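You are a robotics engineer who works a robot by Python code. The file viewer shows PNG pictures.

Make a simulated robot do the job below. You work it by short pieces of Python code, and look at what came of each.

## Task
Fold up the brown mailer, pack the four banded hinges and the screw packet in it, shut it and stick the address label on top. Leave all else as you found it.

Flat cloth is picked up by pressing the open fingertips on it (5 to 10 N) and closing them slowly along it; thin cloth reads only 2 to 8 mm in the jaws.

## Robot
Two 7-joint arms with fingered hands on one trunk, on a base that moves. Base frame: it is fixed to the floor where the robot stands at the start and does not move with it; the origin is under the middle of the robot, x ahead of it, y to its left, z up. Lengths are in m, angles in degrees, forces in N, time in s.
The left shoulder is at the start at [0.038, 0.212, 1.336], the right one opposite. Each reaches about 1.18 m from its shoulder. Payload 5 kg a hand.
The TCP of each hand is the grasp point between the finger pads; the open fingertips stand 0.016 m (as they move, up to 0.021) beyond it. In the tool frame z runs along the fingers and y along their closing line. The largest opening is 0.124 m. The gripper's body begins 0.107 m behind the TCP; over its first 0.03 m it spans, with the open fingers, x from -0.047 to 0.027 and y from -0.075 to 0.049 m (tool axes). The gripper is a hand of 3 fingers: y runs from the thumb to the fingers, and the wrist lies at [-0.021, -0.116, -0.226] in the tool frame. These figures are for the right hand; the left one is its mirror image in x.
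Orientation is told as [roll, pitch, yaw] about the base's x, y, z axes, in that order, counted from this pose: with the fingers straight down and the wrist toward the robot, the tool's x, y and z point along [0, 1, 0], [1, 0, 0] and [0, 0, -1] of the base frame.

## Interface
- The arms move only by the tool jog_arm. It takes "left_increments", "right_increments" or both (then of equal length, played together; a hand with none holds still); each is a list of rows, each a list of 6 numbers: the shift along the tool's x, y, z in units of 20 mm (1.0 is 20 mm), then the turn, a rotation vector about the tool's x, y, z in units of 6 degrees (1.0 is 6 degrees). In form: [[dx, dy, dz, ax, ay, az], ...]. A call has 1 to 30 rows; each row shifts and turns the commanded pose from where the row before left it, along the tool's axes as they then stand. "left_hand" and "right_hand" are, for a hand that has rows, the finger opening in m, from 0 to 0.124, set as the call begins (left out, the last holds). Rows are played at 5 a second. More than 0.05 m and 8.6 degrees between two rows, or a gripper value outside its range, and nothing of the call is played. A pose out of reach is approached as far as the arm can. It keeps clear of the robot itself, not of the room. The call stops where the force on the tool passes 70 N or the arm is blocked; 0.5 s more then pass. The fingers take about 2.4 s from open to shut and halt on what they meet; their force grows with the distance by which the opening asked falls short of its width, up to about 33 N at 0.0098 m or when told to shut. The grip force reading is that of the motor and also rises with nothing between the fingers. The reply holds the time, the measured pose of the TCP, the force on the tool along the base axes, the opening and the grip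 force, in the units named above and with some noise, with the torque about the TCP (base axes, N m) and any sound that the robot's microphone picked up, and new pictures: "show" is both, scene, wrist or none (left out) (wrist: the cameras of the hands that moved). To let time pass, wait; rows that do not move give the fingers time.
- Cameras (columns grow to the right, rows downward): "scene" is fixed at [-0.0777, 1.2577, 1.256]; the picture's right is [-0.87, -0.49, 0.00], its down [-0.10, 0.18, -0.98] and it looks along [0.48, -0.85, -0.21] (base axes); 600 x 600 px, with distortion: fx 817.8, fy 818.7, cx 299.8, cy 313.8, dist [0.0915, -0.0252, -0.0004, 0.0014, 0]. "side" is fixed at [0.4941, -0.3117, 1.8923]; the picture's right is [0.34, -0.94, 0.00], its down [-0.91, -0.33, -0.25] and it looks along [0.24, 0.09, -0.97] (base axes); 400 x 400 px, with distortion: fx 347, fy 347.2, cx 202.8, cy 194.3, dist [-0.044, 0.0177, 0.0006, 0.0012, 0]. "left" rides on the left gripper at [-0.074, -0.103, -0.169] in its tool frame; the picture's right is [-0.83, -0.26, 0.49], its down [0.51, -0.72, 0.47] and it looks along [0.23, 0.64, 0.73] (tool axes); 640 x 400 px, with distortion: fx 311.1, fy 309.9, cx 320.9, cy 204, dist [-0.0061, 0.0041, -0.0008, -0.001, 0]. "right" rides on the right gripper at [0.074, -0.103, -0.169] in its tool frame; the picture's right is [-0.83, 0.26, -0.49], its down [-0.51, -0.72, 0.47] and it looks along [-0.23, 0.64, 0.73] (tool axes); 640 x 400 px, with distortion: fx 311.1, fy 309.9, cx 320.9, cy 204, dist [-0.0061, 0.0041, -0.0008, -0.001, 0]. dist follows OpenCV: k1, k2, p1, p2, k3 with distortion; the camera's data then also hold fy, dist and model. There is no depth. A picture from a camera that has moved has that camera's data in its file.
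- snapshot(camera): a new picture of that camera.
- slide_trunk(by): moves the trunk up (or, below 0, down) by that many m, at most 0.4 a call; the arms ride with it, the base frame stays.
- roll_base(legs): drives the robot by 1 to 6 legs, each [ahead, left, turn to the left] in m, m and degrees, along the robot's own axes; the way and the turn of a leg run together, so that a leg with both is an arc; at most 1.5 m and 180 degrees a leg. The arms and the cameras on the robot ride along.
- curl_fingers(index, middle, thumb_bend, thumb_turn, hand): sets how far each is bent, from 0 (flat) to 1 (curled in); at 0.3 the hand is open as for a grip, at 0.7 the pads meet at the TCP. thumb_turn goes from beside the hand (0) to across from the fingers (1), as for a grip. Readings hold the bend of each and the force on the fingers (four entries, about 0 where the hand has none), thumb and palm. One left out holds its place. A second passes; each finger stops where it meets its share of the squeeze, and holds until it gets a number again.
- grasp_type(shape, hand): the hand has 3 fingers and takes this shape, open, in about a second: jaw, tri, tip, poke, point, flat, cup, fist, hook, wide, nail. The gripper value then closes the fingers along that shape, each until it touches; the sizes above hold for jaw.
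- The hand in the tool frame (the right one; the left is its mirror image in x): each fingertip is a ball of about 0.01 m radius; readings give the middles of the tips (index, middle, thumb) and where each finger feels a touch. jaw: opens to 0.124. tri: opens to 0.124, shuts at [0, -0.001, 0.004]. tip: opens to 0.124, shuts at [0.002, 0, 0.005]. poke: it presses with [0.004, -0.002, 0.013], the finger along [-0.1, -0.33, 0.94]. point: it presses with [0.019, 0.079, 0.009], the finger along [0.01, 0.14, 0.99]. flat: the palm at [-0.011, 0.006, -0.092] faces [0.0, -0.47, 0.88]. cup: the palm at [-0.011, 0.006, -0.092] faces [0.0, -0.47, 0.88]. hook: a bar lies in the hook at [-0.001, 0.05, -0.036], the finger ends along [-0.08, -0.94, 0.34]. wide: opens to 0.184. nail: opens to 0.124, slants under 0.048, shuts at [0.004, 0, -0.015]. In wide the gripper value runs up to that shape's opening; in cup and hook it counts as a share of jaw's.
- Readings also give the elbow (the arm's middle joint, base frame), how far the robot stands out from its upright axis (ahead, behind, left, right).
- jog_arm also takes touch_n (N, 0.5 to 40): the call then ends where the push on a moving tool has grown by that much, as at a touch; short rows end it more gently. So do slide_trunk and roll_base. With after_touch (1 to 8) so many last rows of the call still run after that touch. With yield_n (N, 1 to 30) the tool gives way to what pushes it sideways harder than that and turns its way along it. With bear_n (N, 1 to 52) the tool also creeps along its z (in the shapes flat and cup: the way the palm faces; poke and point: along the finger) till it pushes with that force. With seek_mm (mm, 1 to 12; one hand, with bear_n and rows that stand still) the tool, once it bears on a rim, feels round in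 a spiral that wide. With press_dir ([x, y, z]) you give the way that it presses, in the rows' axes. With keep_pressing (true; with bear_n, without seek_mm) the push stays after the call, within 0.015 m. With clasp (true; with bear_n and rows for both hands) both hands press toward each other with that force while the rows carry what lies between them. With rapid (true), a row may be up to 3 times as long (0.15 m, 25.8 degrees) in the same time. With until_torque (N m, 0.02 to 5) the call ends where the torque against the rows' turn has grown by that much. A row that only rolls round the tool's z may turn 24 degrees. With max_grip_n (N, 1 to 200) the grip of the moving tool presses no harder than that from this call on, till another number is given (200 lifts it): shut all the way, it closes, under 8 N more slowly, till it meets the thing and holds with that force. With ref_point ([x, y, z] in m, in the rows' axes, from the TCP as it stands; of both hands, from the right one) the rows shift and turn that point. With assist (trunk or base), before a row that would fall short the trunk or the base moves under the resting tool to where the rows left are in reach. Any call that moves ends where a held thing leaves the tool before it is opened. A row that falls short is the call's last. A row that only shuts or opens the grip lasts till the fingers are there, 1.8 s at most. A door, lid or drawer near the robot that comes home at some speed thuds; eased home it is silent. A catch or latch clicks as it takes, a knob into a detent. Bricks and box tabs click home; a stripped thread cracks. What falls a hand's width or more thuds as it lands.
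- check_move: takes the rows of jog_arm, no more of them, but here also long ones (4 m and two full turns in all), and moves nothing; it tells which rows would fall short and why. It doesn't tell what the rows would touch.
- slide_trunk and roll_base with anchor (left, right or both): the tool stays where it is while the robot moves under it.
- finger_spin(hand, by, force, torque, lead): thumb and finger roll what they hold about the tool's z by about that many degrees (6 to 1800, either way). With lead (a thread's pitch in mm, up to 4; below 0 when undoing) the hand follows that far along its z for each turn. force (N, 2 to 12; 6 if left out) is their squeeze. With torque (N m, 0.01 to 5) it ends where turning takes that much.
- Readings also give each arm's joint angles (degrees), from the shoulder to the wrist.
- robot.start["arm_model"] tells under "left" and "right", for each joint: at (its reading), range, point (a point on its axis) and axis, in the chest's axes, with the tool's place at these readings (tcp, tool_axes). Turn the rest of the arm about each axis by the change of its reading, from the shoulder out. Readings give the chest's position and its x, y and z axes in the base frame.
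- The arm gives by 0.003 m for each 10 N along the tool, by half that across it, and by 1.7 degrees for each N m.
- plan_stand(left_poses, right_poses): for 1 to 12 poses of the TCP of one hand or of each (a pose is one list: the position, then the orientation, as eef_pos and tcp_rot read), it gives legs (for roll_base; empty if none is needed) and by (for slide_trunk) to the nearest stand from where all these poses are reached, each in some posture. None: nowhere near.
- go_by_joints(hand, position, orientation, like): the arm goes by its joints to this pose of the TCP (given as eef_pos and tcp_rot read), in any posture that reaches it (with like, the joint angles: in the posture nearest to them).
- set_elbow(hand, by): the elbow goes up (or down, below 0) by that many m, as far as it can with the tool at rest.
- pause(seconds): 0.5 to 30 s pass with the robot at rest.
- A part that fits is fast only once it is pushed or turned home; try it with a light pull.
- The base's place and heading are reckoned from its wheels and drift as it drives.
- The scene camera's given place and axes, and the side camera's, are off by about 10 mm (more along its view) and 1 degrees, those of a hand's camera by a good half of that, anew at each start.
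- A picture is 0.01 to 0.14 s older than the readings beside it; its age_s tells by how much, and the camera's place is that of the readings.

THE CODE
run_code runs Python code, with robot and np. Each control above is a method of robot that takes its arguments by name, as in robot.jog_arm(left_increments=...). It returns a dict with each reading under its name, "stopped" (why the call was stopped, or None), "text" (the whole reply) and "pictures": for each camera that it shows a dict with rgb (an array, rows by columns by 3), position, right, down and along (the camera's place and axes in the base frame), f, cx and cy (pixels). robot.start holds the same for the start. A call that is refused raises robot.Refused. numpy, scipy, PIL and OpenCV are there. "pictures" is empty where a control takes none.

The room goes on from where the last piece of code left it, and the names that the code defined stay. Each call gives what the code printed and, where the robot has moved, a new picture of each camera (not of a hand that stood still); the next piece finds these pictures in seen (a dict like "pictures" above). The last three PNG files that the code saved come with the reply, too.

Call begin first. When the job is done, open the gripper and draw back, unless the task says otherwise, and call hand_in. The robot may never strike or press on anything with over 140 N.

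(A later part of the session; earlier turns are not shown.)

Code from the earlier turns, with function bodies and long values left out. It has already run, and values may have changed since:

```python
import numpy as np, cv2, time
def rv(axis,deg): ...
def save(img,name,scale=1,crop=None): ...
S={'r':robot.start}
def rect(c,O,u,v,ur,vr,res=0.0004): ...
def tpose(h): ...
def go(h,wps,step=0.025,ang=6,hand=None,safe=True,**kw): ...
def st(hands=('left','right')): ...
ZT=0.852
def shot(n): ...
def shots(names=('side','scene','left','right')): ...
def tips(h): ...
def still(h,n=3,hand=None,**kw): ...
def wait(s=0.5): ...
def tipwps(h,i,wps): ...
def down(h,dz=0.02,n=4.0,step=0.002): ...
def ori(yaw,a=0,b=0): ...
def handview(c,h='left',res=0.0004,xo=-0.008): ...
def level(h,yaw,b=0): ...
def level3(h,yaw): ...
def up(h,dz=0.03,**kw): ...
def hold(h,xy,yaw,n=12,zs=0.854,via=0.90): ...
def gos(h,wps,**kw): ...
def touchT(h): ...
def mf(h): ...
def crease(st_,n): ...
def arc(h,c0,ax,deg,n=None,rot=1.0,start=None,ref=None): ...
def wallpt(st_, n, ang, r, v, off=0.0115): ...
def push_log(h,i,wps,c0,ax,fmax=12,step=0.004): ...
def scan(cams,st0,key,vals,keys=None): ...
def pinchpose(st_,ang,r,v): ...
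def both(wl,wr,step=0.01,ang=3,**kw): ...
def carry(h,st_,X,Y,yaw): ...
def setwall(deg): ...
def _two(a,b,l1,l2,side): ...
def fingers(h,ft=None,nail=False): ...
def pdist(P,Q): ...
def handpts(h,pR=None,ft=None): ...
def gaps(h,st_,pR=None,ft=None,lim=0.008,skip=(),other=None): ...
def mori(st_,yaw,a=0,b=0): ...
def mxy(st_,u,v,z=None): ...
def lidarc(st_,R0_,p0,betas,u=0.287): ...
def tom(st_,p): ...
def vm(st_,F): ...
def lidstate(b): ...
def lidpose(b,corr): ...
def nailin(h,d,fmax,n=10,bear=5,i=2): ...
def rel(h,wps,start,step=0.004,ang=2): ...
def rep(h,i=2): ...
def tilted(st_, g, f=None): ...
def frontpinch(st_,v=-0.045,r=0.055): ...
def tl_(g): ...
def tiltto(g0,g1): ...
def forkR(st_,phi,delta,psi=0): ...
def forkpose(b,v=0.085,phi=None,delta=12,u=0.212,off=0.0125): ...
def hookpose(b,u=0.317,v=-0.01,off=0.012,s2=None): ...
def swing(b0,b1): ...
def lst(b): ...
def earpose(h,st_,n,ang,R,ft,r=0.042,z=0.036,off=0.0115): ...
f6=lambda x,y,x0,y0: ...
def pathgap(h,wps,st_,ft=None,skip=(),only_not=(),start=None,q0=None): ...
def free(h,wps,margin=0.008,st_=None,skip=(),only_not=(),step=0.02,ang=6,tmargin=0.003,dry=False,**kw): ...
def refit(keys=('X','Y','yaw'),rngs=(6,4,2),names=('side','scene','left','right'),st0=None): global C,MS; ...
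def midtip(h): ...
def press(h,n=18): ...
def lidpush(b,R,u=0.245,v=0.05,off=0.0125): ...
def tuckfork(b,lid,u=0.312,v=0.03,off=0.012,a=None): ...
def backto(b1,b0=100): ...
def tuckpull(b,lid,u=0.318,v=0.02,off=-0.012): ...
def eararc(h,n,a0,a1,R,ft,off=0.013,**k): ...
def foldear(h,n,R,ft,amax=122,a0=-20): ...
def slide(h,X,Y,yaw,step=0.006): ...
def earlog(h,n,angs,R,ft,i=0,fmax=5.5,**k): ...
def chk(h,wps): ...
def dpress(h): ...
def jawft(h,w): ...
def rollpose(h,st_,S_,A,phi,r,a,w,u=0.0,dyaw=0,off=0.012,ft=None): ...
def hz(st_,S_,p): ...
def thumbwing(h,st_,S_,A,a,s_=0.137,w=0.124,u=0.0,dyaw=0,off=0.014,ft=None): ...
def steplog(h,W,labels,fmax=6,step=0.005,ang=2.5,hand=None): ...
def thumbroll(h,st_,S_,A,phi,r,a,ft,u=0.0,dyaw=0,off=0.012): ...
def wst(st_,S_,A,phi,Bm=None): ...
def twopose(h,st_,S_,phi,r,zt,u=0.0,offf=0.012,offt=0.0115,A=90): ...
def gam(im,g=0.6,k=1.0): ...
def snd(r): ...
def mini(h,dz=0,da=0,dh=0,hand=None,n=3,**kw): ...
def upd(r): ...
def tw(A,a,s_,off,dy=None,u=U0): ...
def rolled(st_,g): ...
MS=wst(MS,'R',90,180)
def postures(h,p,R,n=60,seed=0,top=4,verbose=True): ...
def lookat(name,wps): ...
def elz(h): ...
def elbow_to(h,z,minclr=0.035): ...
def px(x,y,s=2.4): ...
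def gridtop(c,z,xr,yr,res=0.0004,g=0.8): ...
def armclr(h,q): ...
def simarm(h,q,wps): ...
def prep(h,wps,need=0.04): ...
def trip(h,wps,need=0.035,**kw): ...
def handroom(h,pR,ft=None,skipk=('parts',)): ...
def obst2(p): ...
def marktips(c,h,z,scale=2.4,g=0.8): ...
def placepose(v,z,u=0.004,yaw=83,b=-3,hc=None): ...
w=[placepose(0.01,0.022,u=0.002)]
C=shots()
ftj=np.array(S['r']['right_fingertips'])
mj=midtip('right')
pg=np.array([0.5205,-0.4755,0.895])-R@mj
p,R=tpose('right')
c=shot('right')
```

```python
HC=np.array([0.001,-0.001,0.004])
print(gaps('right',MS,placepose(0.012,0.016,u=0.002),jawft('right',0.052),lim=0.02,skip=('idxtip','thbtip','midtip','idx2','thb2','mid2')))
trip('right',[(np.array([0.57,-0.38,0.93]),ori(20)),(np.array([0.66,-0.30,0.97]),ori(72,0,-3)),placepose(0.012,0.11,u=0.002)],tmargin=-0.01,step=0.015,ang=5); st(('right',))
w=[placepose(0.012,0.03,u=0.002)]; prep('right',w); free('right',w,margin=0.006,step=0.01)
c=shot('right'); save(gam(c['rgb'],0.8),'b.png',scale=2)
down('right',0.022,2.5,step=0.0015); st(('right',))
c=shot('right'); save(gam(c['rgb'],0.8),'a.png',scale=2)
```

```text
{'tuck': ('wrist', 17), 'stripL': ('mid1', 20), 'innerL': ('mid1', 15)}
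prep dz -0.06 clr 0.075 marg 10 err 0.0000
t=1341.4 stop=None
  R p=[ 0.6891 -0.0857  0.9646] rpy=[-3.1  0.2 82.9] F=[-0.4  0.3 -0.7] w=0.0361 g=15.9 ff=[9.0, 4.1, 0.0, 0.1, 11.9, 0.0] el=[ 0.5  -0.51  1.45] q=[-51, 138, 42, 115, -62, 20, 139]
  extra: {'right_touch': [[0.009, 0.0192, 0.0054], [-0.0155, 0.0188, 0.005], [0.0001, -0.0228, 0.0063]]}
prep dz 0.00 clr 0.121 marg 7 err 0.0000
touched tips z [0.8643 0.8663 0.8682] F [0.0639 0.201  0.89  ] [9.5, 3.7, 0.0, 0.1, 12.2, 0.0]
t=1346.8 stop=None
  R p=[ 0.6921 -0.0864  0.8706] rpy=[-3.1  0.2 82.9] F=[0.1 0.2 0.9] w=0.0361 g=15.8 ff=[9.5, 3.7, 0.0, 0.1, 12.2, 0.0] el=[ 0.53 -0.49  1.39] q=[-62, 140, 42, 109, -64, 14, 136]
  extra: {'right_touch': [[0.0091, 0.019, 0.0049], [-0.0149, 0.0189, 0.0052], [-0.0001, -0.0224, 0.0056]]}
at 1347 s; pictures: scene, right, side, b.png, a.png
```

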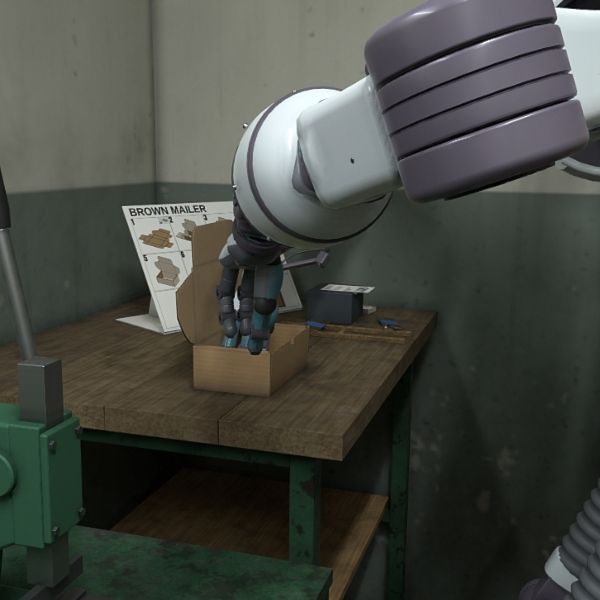

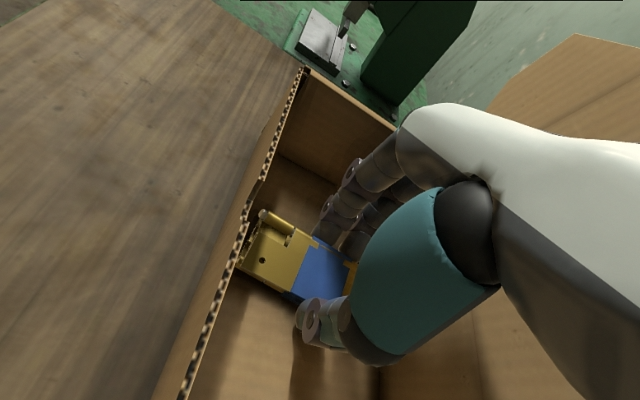

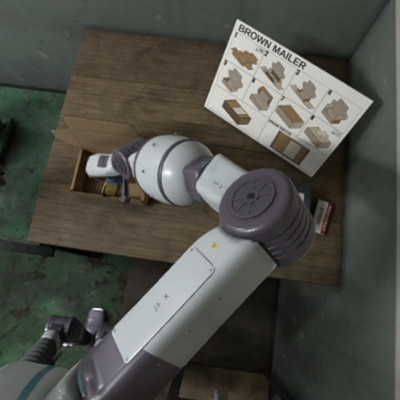

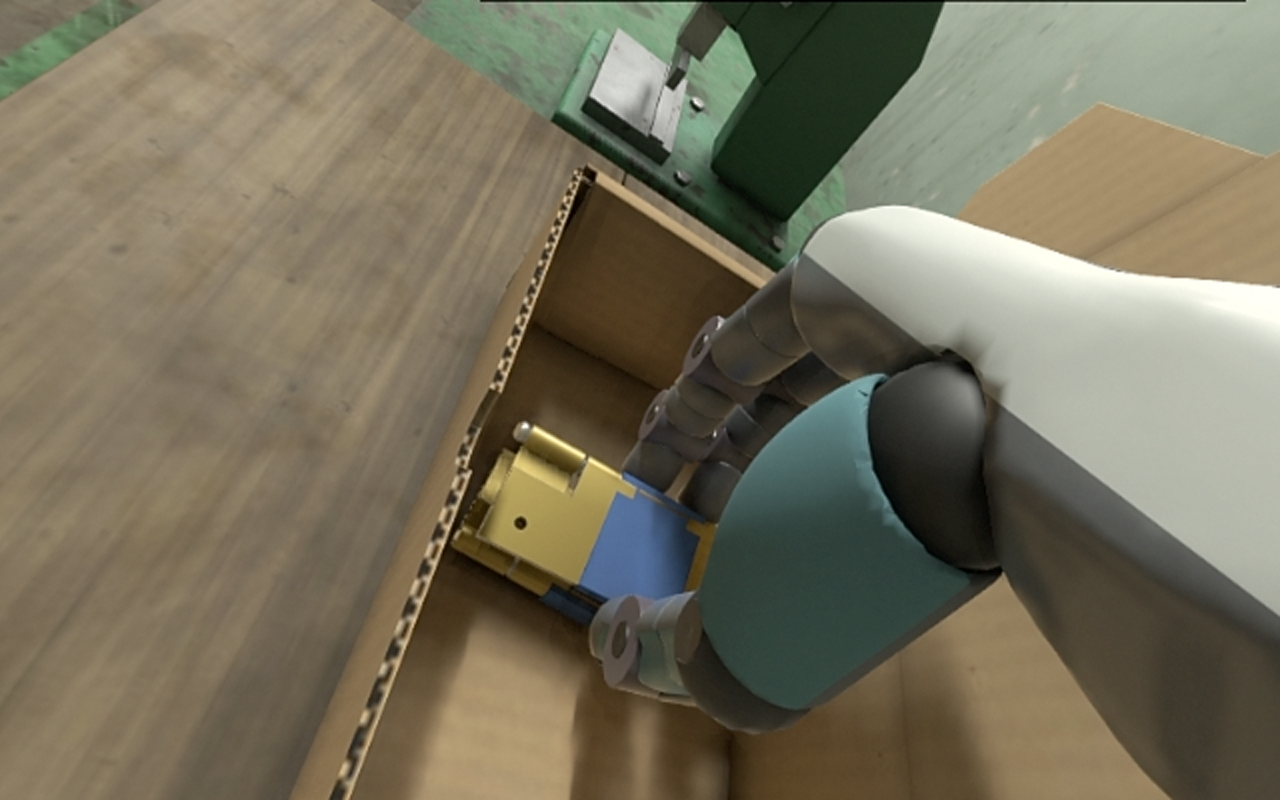

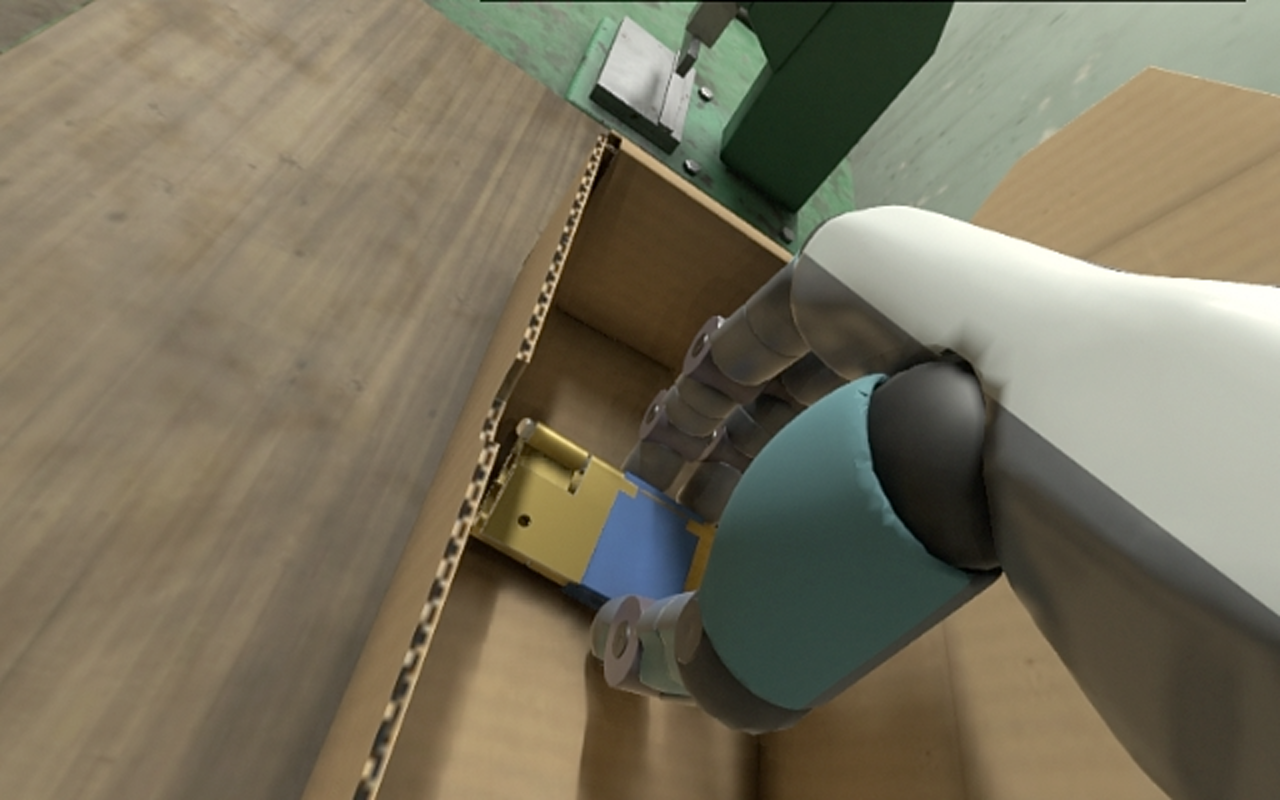

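```python
still('right',4,0.054); p,R=tpose('right'); go('right',[(p+[0,0,0.028],R)],step=0.005)
still('right',6,0.0,max_grip_n=8); ftc=np.array(S['r']['right_fingertips']); print(ftc)
still('left',6,0.0,max_grip_n=8); flc=np.array(S['r']['left_fingertips'])
RLs=mori(MS,-75,-28); fm=(flc[0]+flc[1])/2
def lstop(g): return (mxy(MS,-0.005,0.1105+0.0115+g,0.03)-RLs@fm,RLs)
w=[(lstop(0.03)[0]+[0,0,0.05],RLs),lstop(0.01)]
free('left',w,dry=True); print(gaps('left',MS,lstop(0.0),lim=0.012))
free('left',w,margin=0.004)
refit(('X','Y','yaw'),(6,4,2))
go('left',[lstop(0.001)],step=0.003); wait(); st()
```

```text
[[ 0.0087  0.0061  0.0044]
 [-0.0155  0.0038  0.0044]
 [ 0.0005 -0.0087  0.0025]]
gaps card (0.0042, 'idx2', 'sideL', 1) hand (0.0598, 'mid1', 'mid1', 1) room (0.0144, 'thbtip', 'table', 1)
plan left: err 0.0001 room 0.040 ('fore', 'press') other 0.082 ('palm', 'palm') jmarg 10(j4) q=[69, 54, -82, 109, 115, -20, -60] elbow=[0.39 0.59 1.15]
{'fearL': ('idx2', 1), 'bearL': ('mid1', 3), 'sideL': ('idx2', -6), 'stripL': ('idx1', -3), 'innerL': ('idx2', 3)}
fit {'X': 0.6883, 'Y': -0.0996, 'yaw': -0.3} n [297, 137, 168, 171] med 0.42
t=1361.9 stop=None
  L p=[0.6794 0.0295 0.8836] rpy=[ -0.2 -28.2 -75.3] F=[ 0.3  0.3 -0. ] w=0.0001 g=8.4 ff=[0.1, 0.6, 0.1, 0.0, 0.0, 0.0] el=[0.39 0.58 1.14] q=[68, 53, -81, 110, 114, -21, -58]
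  R p=[ 0.6932 -0.0883  0.8984] rpy=[-2.9  0.2 82.8] F=[-0.1 -0.5 -0.2] w=0.0001 g=8.1 ff=[0.0, 0.0, 0.0, 0.0, 0.1, 0.0] el=[ 0.52 -0.5   1.4 ] q=[-58, 140, 42, 111, -62, 16, 136]
  extra: {'left_touch': [None, [0.0143, 0.0451, -0.0222], None]}
at 1362 s; pictures: scene, right, left, side
```

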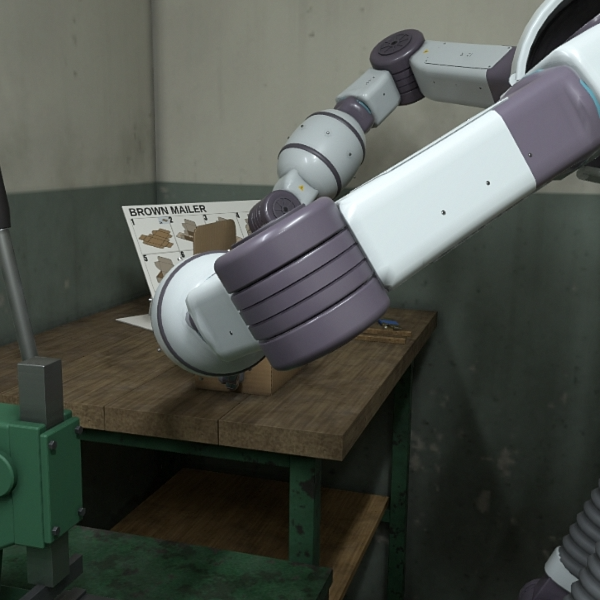

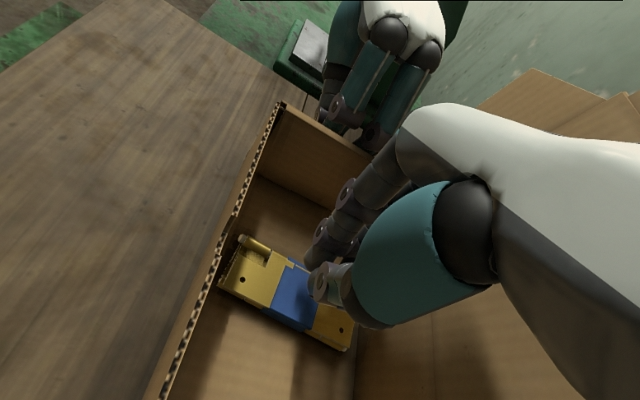

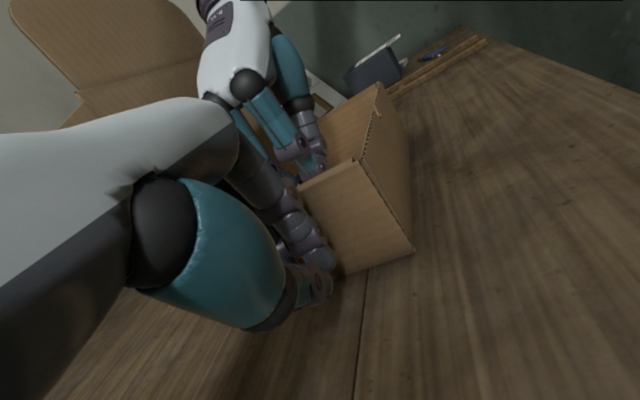

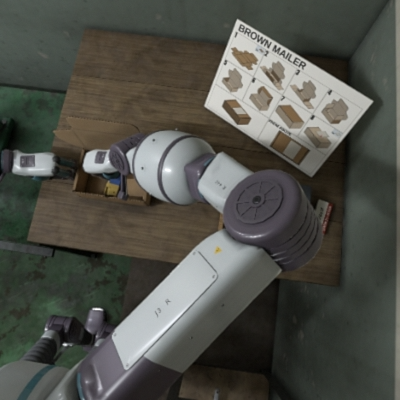

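```python
refit(('X','Y','yaw'),(8,5,3,2))
Rp=mori(MS,88,-5,-5); fc=(ftc[0]+ftc[1])/2
def pushpose(v,z,u=0.003): return (mxy(MS,u,v,z)-Rp@fc,Rp)
w=[pushpose(-0.035,0.045),pushpose(-0.035,0.0165)]
print(gaps('right',MS,w[1],lim=0.015),gaps('right',MS,pushpose(0.022,0.0165),lim=0.015,other=handpts('left')))
prep('right',w+[pushpose(0.022,0.0165)],need=0.03)
free('right',w,margin=0.001,step=0.008,tmargin=0.0); wait(); print(tips('right')[:,2])
for v in (-0.018,-0.005,0.008,0.021):
    go('right',[pushpose(v,0.016)],step=0.004); still('right',3); print(v,vm(MS,mf('right')),S['r']['right_finger forces'],vm(MS,mf('left')))
go('right',[pushpose(0.005,0.02),pushpose(0.0,0.05)],step=0.006)
C=shots(); save(gam(C['right']['rgb'],0.7),'a.png',scale=2)
```

```text
fit {'X': 0.6885, 'Y': -0.106, 'yaw': -0.5} n [283, 128, 167, 157] med 0.38
{'floor': ('idxtip', 4), 'stripR': ('thb1', 10), 'innerR': ('thb1', 9)} {'floor': ('idxtip', 4)}
prep dz 0.05 clr 0.114 marg 6 err 0.0000
[0.867  0.869  0.8683]
-0.018 [ 0.1  0.2 -0.4] [0.0, 0.1, 0.0, 0.0, 0.1, 0.0] [0.2 0.2 0.2]
-0.005 [-0.5 -0.7  0.6] [0.0, 0.0, 0.0, 0.1, 0.0, 0.1] [0.4 0.5 0.2]
0.008 [-0.5 -0.7  0.6] [0.1, 0.0, 0.0, 0.1, 0.0, 0.0] [ 0.3  0.2 -0.4]
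0.021 [ 0.  -0.5  0.5] [0.0, 0.0, 0.0, 0.0, 0.0, 0.0] [-0.1  0.6  0.1]
at 1377 s; pictures: scene, right, side, a.png
```

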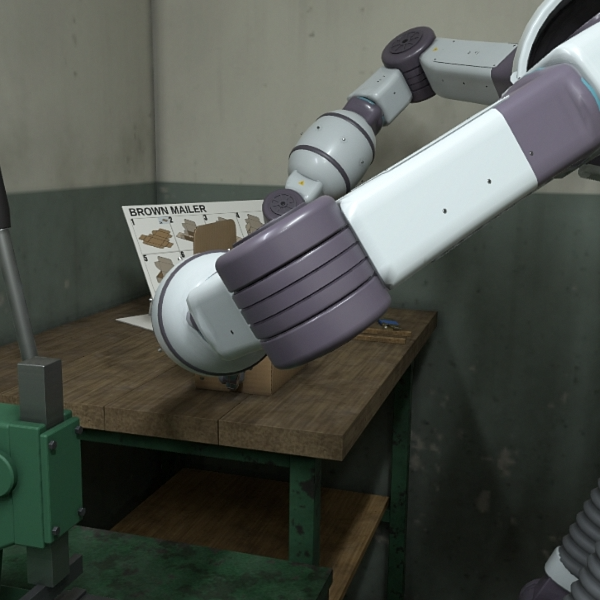

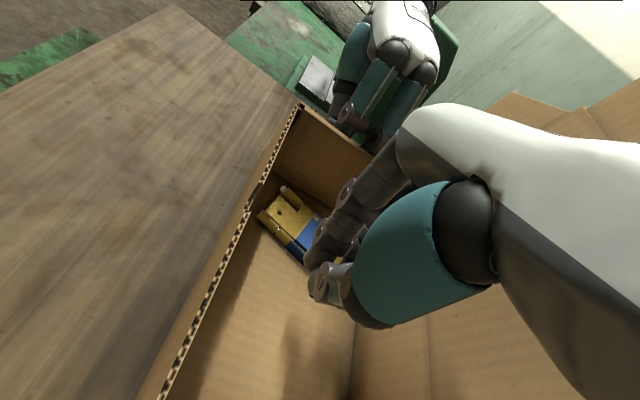

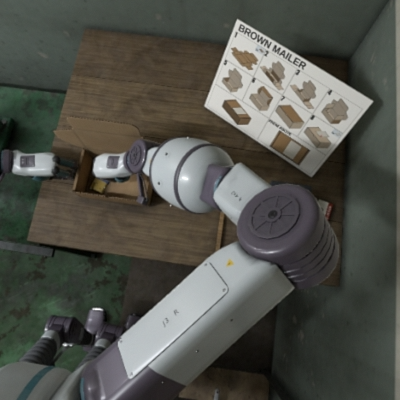

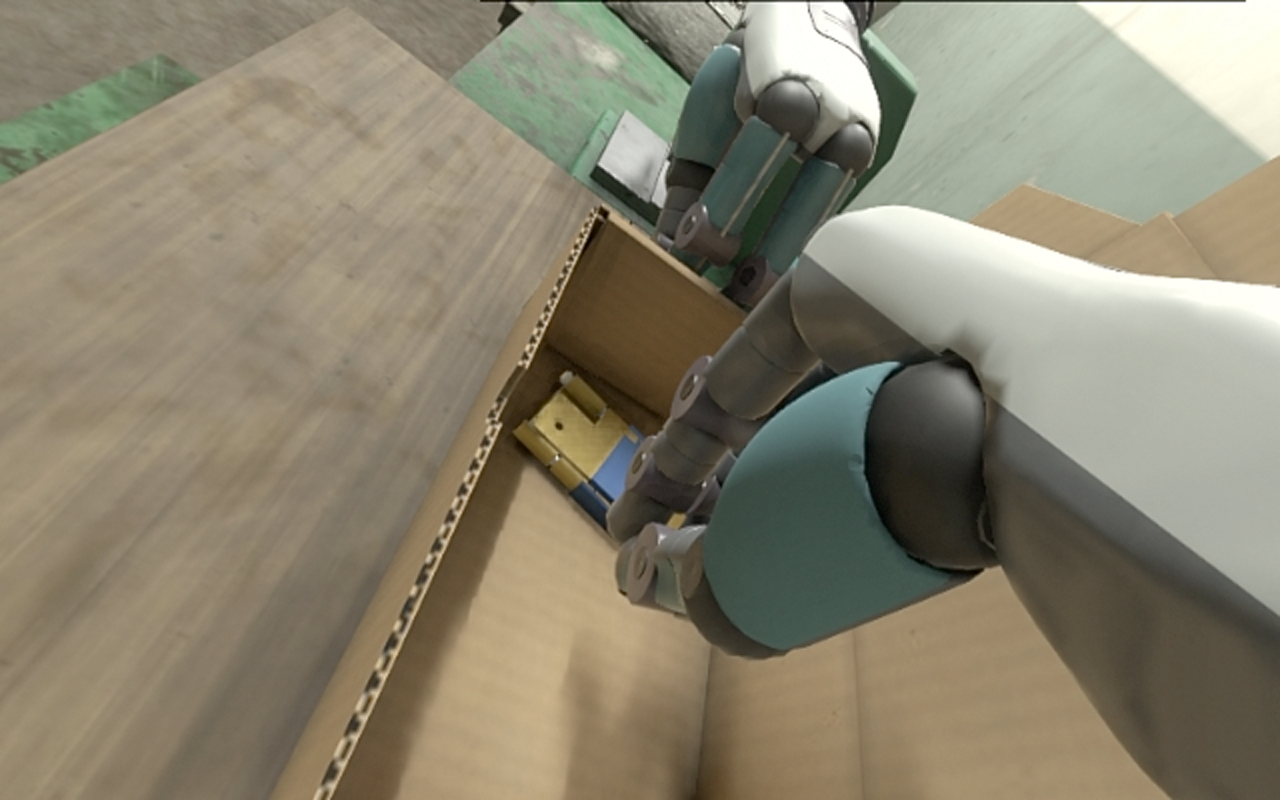

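```python
trip('right',[pushpose(-0.01,0.12),(np.array([0.66,-0.27,1.0]),ori(70,0,-3))],tmargin=-0.01,margin=0.005); wait(); cR=shot('right')
p,R=tpose('left'); go('left',[(p+[0,0.02,0.0],R)],step=0.006); free('left',[(p+[-0.03,0.06,0.08],R),(np.array([0.60,0.12,1.02]),ori(-50,-5))])
refit(('X','Y','yaw'),(6,4,2))
def boxtop(c,z,res=0.0003,g=0.6):
    Rz=rv([0,0,1],MS['yaw']); O=np.array([MS['X'],MS['Y'],ZT+z]); im=gam(rect(c,O,Rz@[0,-1,0],Rz@[1,0,0],(-0.12,0.12),(-0.08,0.08),res),g).copy()
    f=lambda u,v:(int((0.12-v)/res),int((0.08-u)/res))
    cv2.rectangle(im,f(0.0645,0.1),f(-0.0645,-0.1),(0,255,0),1)
    for v in np.arange(-0.08,0.081,0.02): cv2.line(im,f(0.08,v),f(0.074,v),(0,255,0),1); cv2.line(im,f(-0.08,v),f(-0.074,v),(0,255,0),1)
    for u in np.arange(-0.06,0.061,0.02): cv2.line(im,f(u,0.12),f(u,0.114),(0,255,0),1)
    return im
save(np.vstack([np.hstack([boxtop(C['right'],0.016),boxtop(C['side'],0.016)]),np.hstack([boxtop(C['left'],0.016),boxtop(cR,0.016)])]),'a.png')
```

```text
fit {'X': 0.6883, 'Y': -0.1073, 'yaw': 0.1} n [396, 346, 366, 354] med 0.44
at 1385 s; pictures: scene, right, left, side, a.png
```

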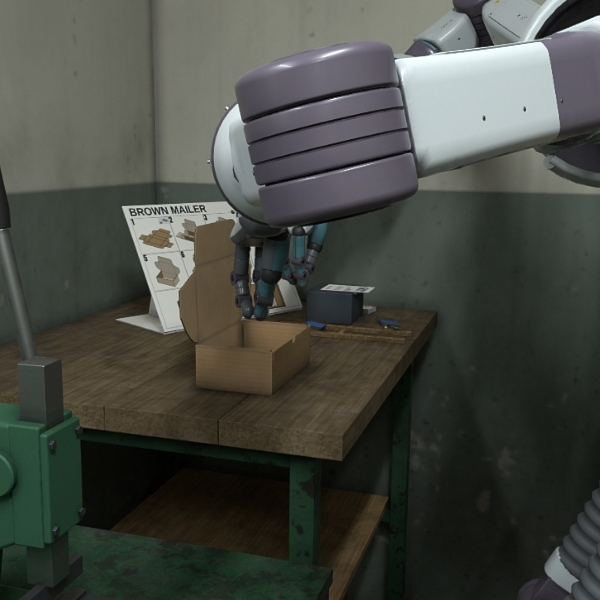

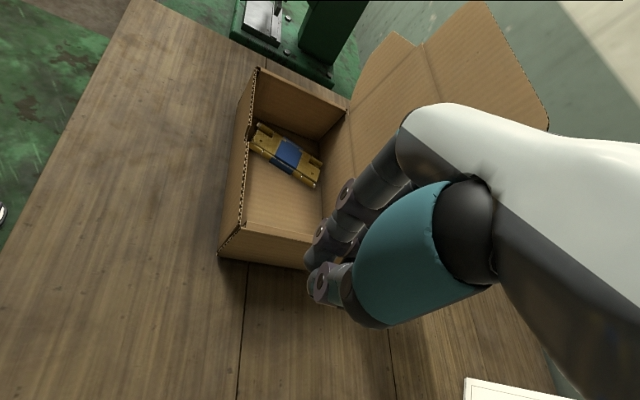

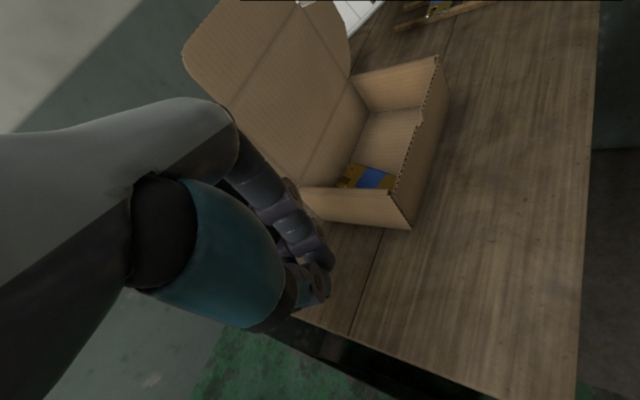

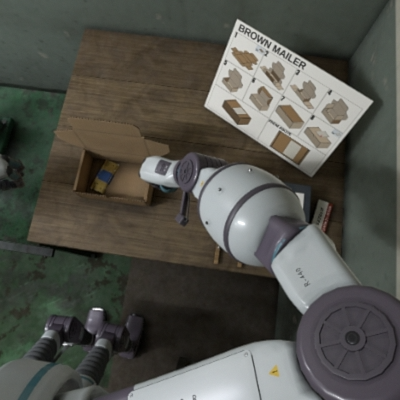

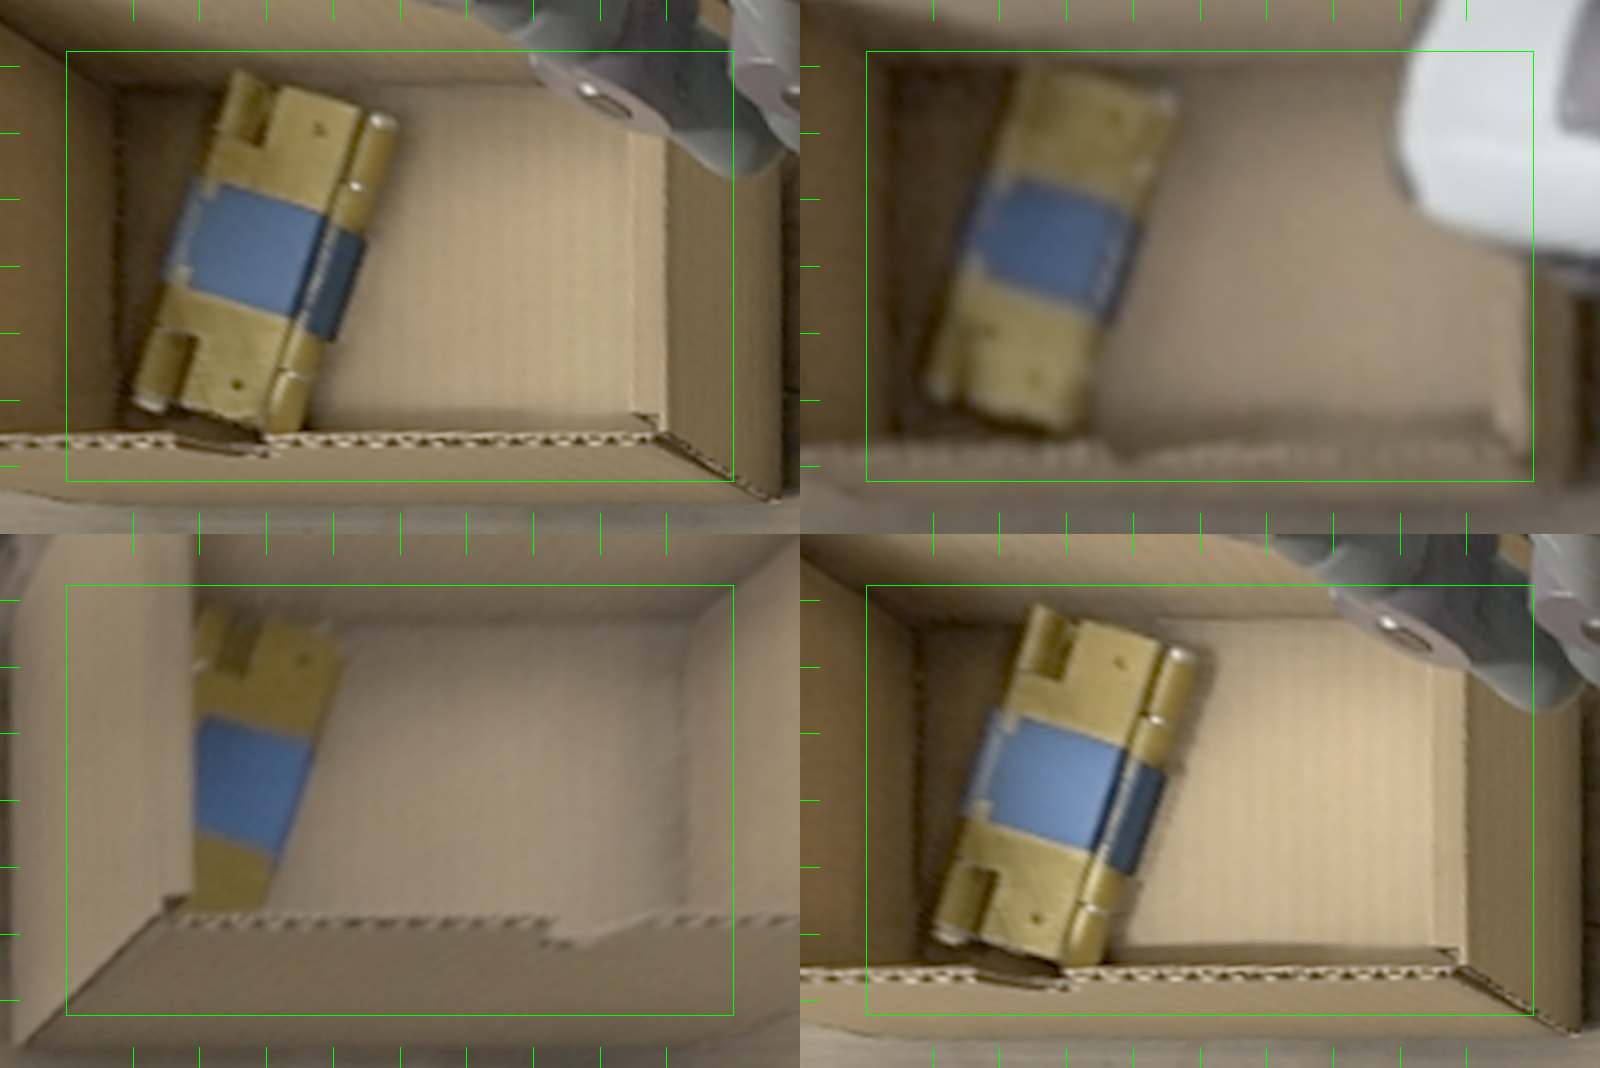

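```python
upd(robot.grasp_type(shape='point',hand='right')); fp=np.array(S['r']['right_fingertips']); 
for yaw,a,b in [(60,0,0),(70,0,-5),(75,5,-8)]:
    R=mori(MS,yaw,a,b); print(yaw,a,b,[gaps('right',MS,(mxy(MS,0.036,v,0.015)-R@fp[0],R),lim=0.012) for v in (-0.008,0.024)])
```

```text
60 0 0 [{'floor': ('idxtip', 3), 'lid': ('mid0', 6), 'bearR': ('mid2', -5), 'sideR': ('mid2', -3), 'stripR': ('mid2', -11), 'innerR': ('mid2', -11)}, {'floor': ('idxtip', 3), 'lid': ('mid0', 6)}]
70 0 -5 [{'floor': ('idxtip', 3), 'back': ('mid0', 9), 'lid': ('mid0', 5), 'bearR': ('mid2', -5), 'sideR': ('mid2', -3), 'stripR': ('mid2', -9), 'innerR': ('mid2', -11)}, {'floor': ('idxtip', 3), 'back': ('mid0', 9), 'lid': ('mid0', 5)}]
75 5 -8 [{'floor': ('idxtip', 3), 'back': ('mid0', 6), 'lid': ('palm', 4), 'bearR': ('mid2', 0), 'sideR': ('mid2', 3), 'stripR': ('mid2', -5), 'innerR': ('mid2', -6)}, {'floor': ('idxtip', 3), 'back': ('mid0', 6), 'lid': ('palm', 4)}]
at 1386 s; pictures: scene, side
```

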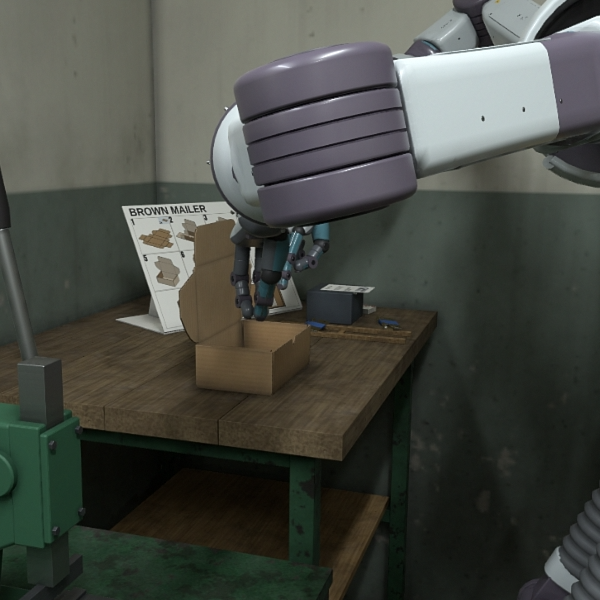

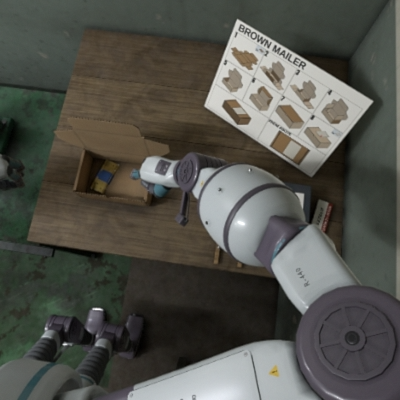

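```python
upd(robot.grasp_type(shape='jaw',hand='right')); still('right',6,0.0,max_grip_n=8); ftc=np.array(S['r']['right_fingertips'])
Rp=mori(MS,86,-3,-13)
def pushpose(v,z,u=0.04): return (mxy(MS,u,v,z)-Rp@ftc[1],Rp)
print([gaps('right',MS,pushpose(v,0.018),lim=0.012) for v in (-0.012,0.022)],[np.round(tom(MS,pushpose(0,0.018)[0]+Rp@f),4) for f in ftc])
w=[pushpose(-0.014,0.12,0.03),pushpose(-0.014,0.05,0.036)]
trip('right',w,margin=0.004,tmargin=-0.01)
w=[pushpose(-0.014,0.018)]; prep('right',w+[pushpose(0.022,0.018)],need=0.03); free('right',w,margin=0.0,step=0.006,tmargin=0.0); wait(); print(tips('right')[:,2],mf('right'))
for v in (0.0,0.011,0.022):
    go('right',[pushpose(v,0.018)],step=0.004); still('right',3); print(v,vm(MS,mf('right')),S['r']['right_finger forces'])
go('right',[pushpose(0.005,0.022),pushpose(0.0,0.05,0.036)],step=0.006)
trip('right',[pushpose(-0.01,0.12,0.025),(np.array([0.66,-0.27,1.0]),ori(70,0,-3))],tmargin=-0.01,margin=0.004); wait()
refit(('X','Y','yaw'),(6,4,2)); save(np.hstack([boxtop(C['right'],0.016),boxtop(C['side'],0.016)]),'a.png')
```

```text
[{'floor': ('thbtip', 3)}, {'floor': ('thbtip', 3), 'bearL': ('idx2', 8), 'innerL': ('idx2', 3)}] [array([0.0195, 0.0566, 0.015 ]), array([0.04 , 0.   , 0.018]), array([ 0.0229, -0.0112,  0.0147])]
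prep dz 0.00 clr 0.119 marg 4 err 0.0000
gaps card (-0.001, 'idxtip', 'floor', 0) hand (0.1836, 'idx0', 'idx1', 0) room (-0.0, 'idxtip', 'table', 0)
Traceback (most recent call last):
  File "code162", line 7, in <module>
    w=[pushpose(-0.014,0.018)]; prep('right',w+[pushpose(0.022,0.018)],need=0.03); free('right',w,margin=0.0,step=0.006,tmargin=0.0); wait(); print(tips('right')[:,2],mf('right'))
                                                                                   ~~~~^^^^^^^^^^^^^^^^^^^^^^^^^^^^^^^^^^^^^^^^^^^^^
RuntimeError: path too close
at 1398 s; pictures: scene, right, side
```

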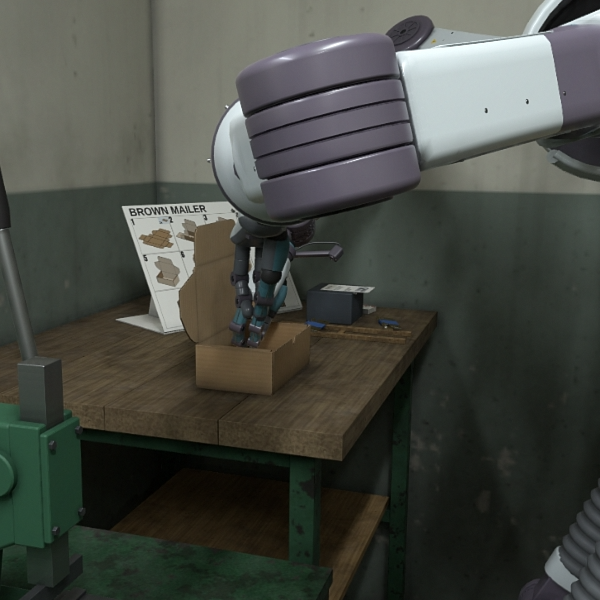

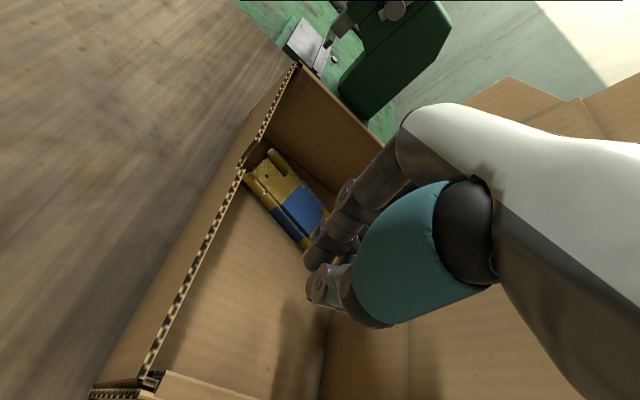

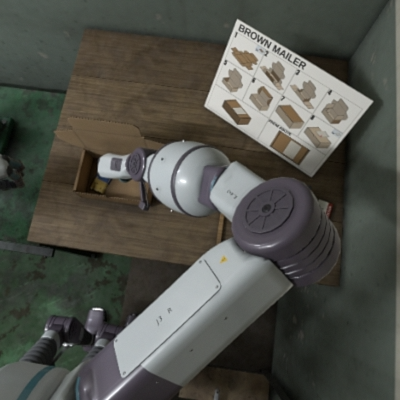

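```python
still('right',2); ftc=np.array(S['r']['right_fingertips']); print(ftc)
Rp=mori(MS,85,-3,-6)
def pushpose(v,z,u=0.036): return (mxy(MS,u,v,z)-Rp@ftc[1],Rp)
print([gaps('right',MS,pushpose(v,0.0175),lim=0.012) for v in (-0.012,0.022)],[np.round(tom(MS,pushpose(0,0.0175)[0]+Rp@f),4) for f in ftc])
w=[pushpose(-0.014,0.045),pushpose(-0.014,0.0175)]; free('right',w,margin=0.0,step=0.006,tmargin=0.0); wait(); print(tips('right')[:,2],mf('right'))
for v in (0.0,0.011,0.021):
    go('right',[pushpose(v,0.0175)],step=0.004); still('right',3); print(v,vm(MS,mf('right')),S['r']['right_finger forces'])
go('right',[pushpose(0.005,0.022),pushpose(0.0,0.05,0.03)],step=0.006)
trip('right',[pushpose(-0.01,0.12,0.02),(np.array([0.66,-0.27,1.0]),ori(70,0,-3))],tmargin=-0.01,margin=0.003); wait()
refit(('X','Y','yaw'),(6,4,2)); save(np.hstack([boxtop(C['right'],0.016),boxtop(C['side'],0.016)]),'a.png')
```

```text
[[ 0.0076  0.005   0.0051]
 [-0.0158  0.0034  0.0033]
 [-0.0002 -0.0078  0.003 ]]
[{'floor': ('idxtip', 1), 'table': ('idxtip', 3)}, {'floor': ('idxtip', 1), 'tuck': ('wrist', 10), 'table': ('idxtip', 3)}] [array([0.0132, 0.0038, 0.0134]), array([ 0.036 , -0.    ,  0.0175]), array([ 0.0195, -0.0097,  0.0156])]
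[0.8654 0.8693 0.8675] [ 0.4 -0.1 -0.3]
0.0 [0.3 0.4 0. ] [0.0, 0.0, 0.0, 0.1, 0.0, 0.1]
0.011 [ 0.2 -0.8  2.9] [0.0, 1.8, 0.1, 0.0, 0.0, 0.1]
0.021 [-0.1 -0.3  0.4] [0.0, 0.1, 0.0, 0.0, 0.0, 0.0]
fit {'X': 0.6887, 'Y': -0.1079, 'yaw': -0.2} n [397, 338, 361, 367] med 0.51
at 1413 s; pictures: scene, right, side, a.png
```

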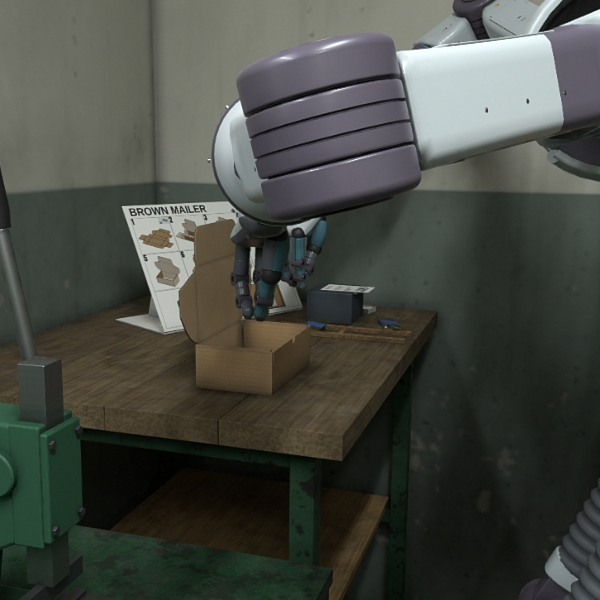

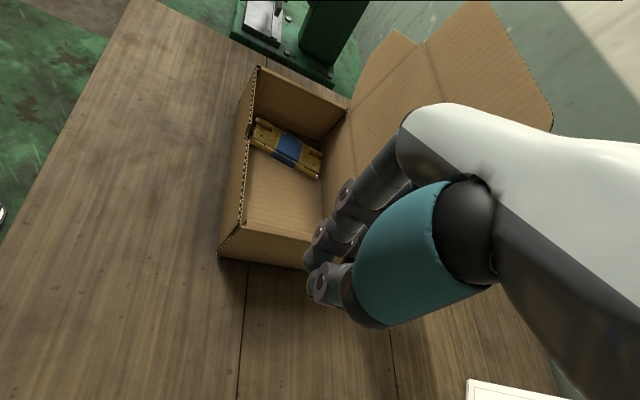

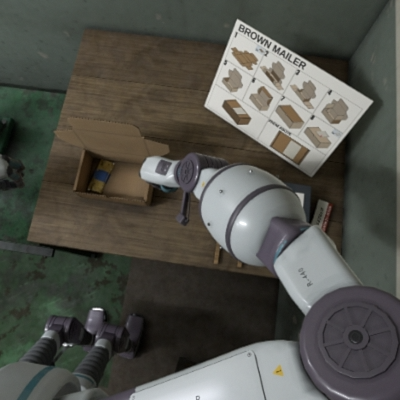

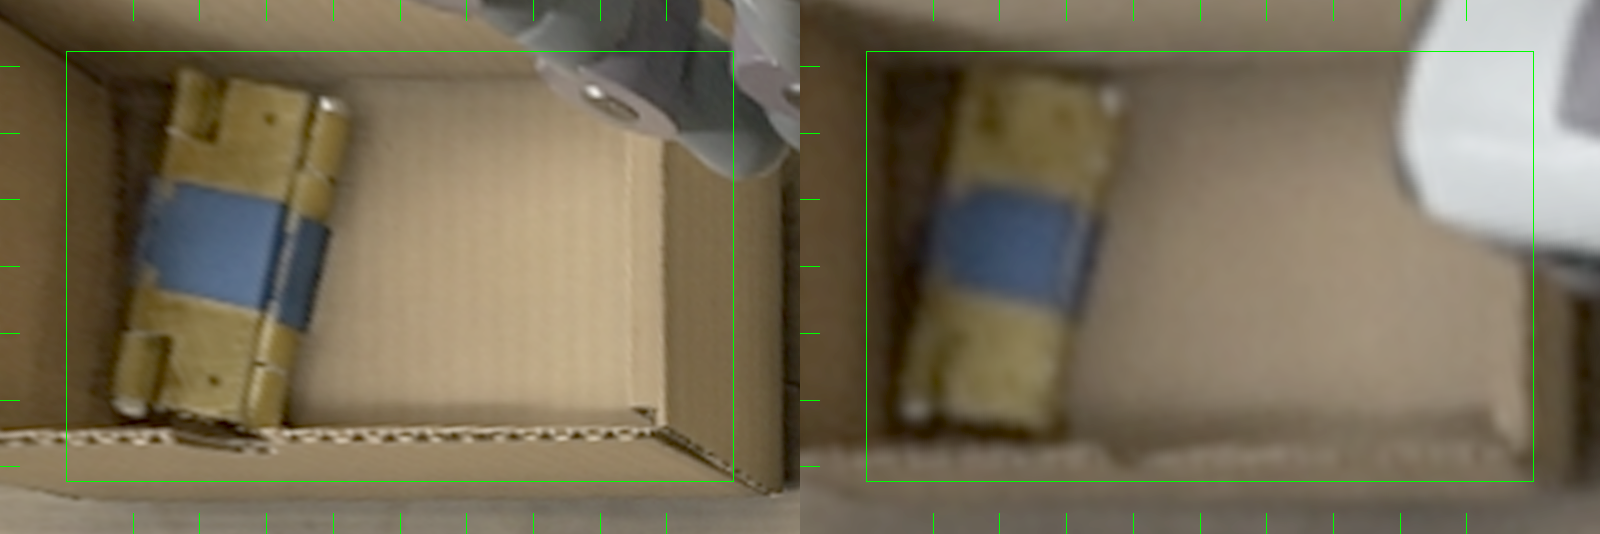

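```python
Pc=np.array([0.5595,-0.6315,0]); 
def h3push(g,z,side=0.033):
    e=rv([0,0,1],22+g); R=ori(30+g*0.3,0,0); return (Pc+e@[side,0.06,0]+[0,0,z]-R@ftc[2],R)
print([handroom('right',h3push(-6,z)) for z in (0.864,0.89,0.92,0.95)],handroom('right',h3push(66,0.864)))
trip('right',[(np.array([0.60,-0.42,0.98]),ori(35)),h3push(-8,0.96),h3push(-8,0.885)],tmargin=-0.02); wait(); st(('right',))
prep('right',[h3push(-8,0.864),h3push(30,0.864),h3push(66,0.864)])
c=shot('right'); save(marktips(c,'right',0.856),'a.png')
```

```text
[{'disp': ('mid0', -7), 'label': ('mid0', 18)}, {'disp': ('mid1', -4), 'label': ('mid1', 14)}, {'disp': ('mid1', 11), 'label': ('midtip', 7)}, {'label': ('midtip', 18)}] {}
prep dz 0.03 clr 0.078 marg 14 err 0.0000
t=1421.6 stop=None
  R p=[ 0.5833 -0.5615  0.8864] rpy=[-0.3  0.  27.7] F=[-0.1  0.8 -0.1] w=0.0000 g=7.8 ff=[0.0, 1.3, 0.2, 0.0, 0.0, 0.0] el=[ 0.29 -0.63  1.51] q=[-17, 121, -27, 109, 63, 16, 29]
  extra: {'right_touch': [None, [-0.0264, 0.0373, -0.0366], None]}
at 1422 s; pictures: scene, right, side, a.png
```

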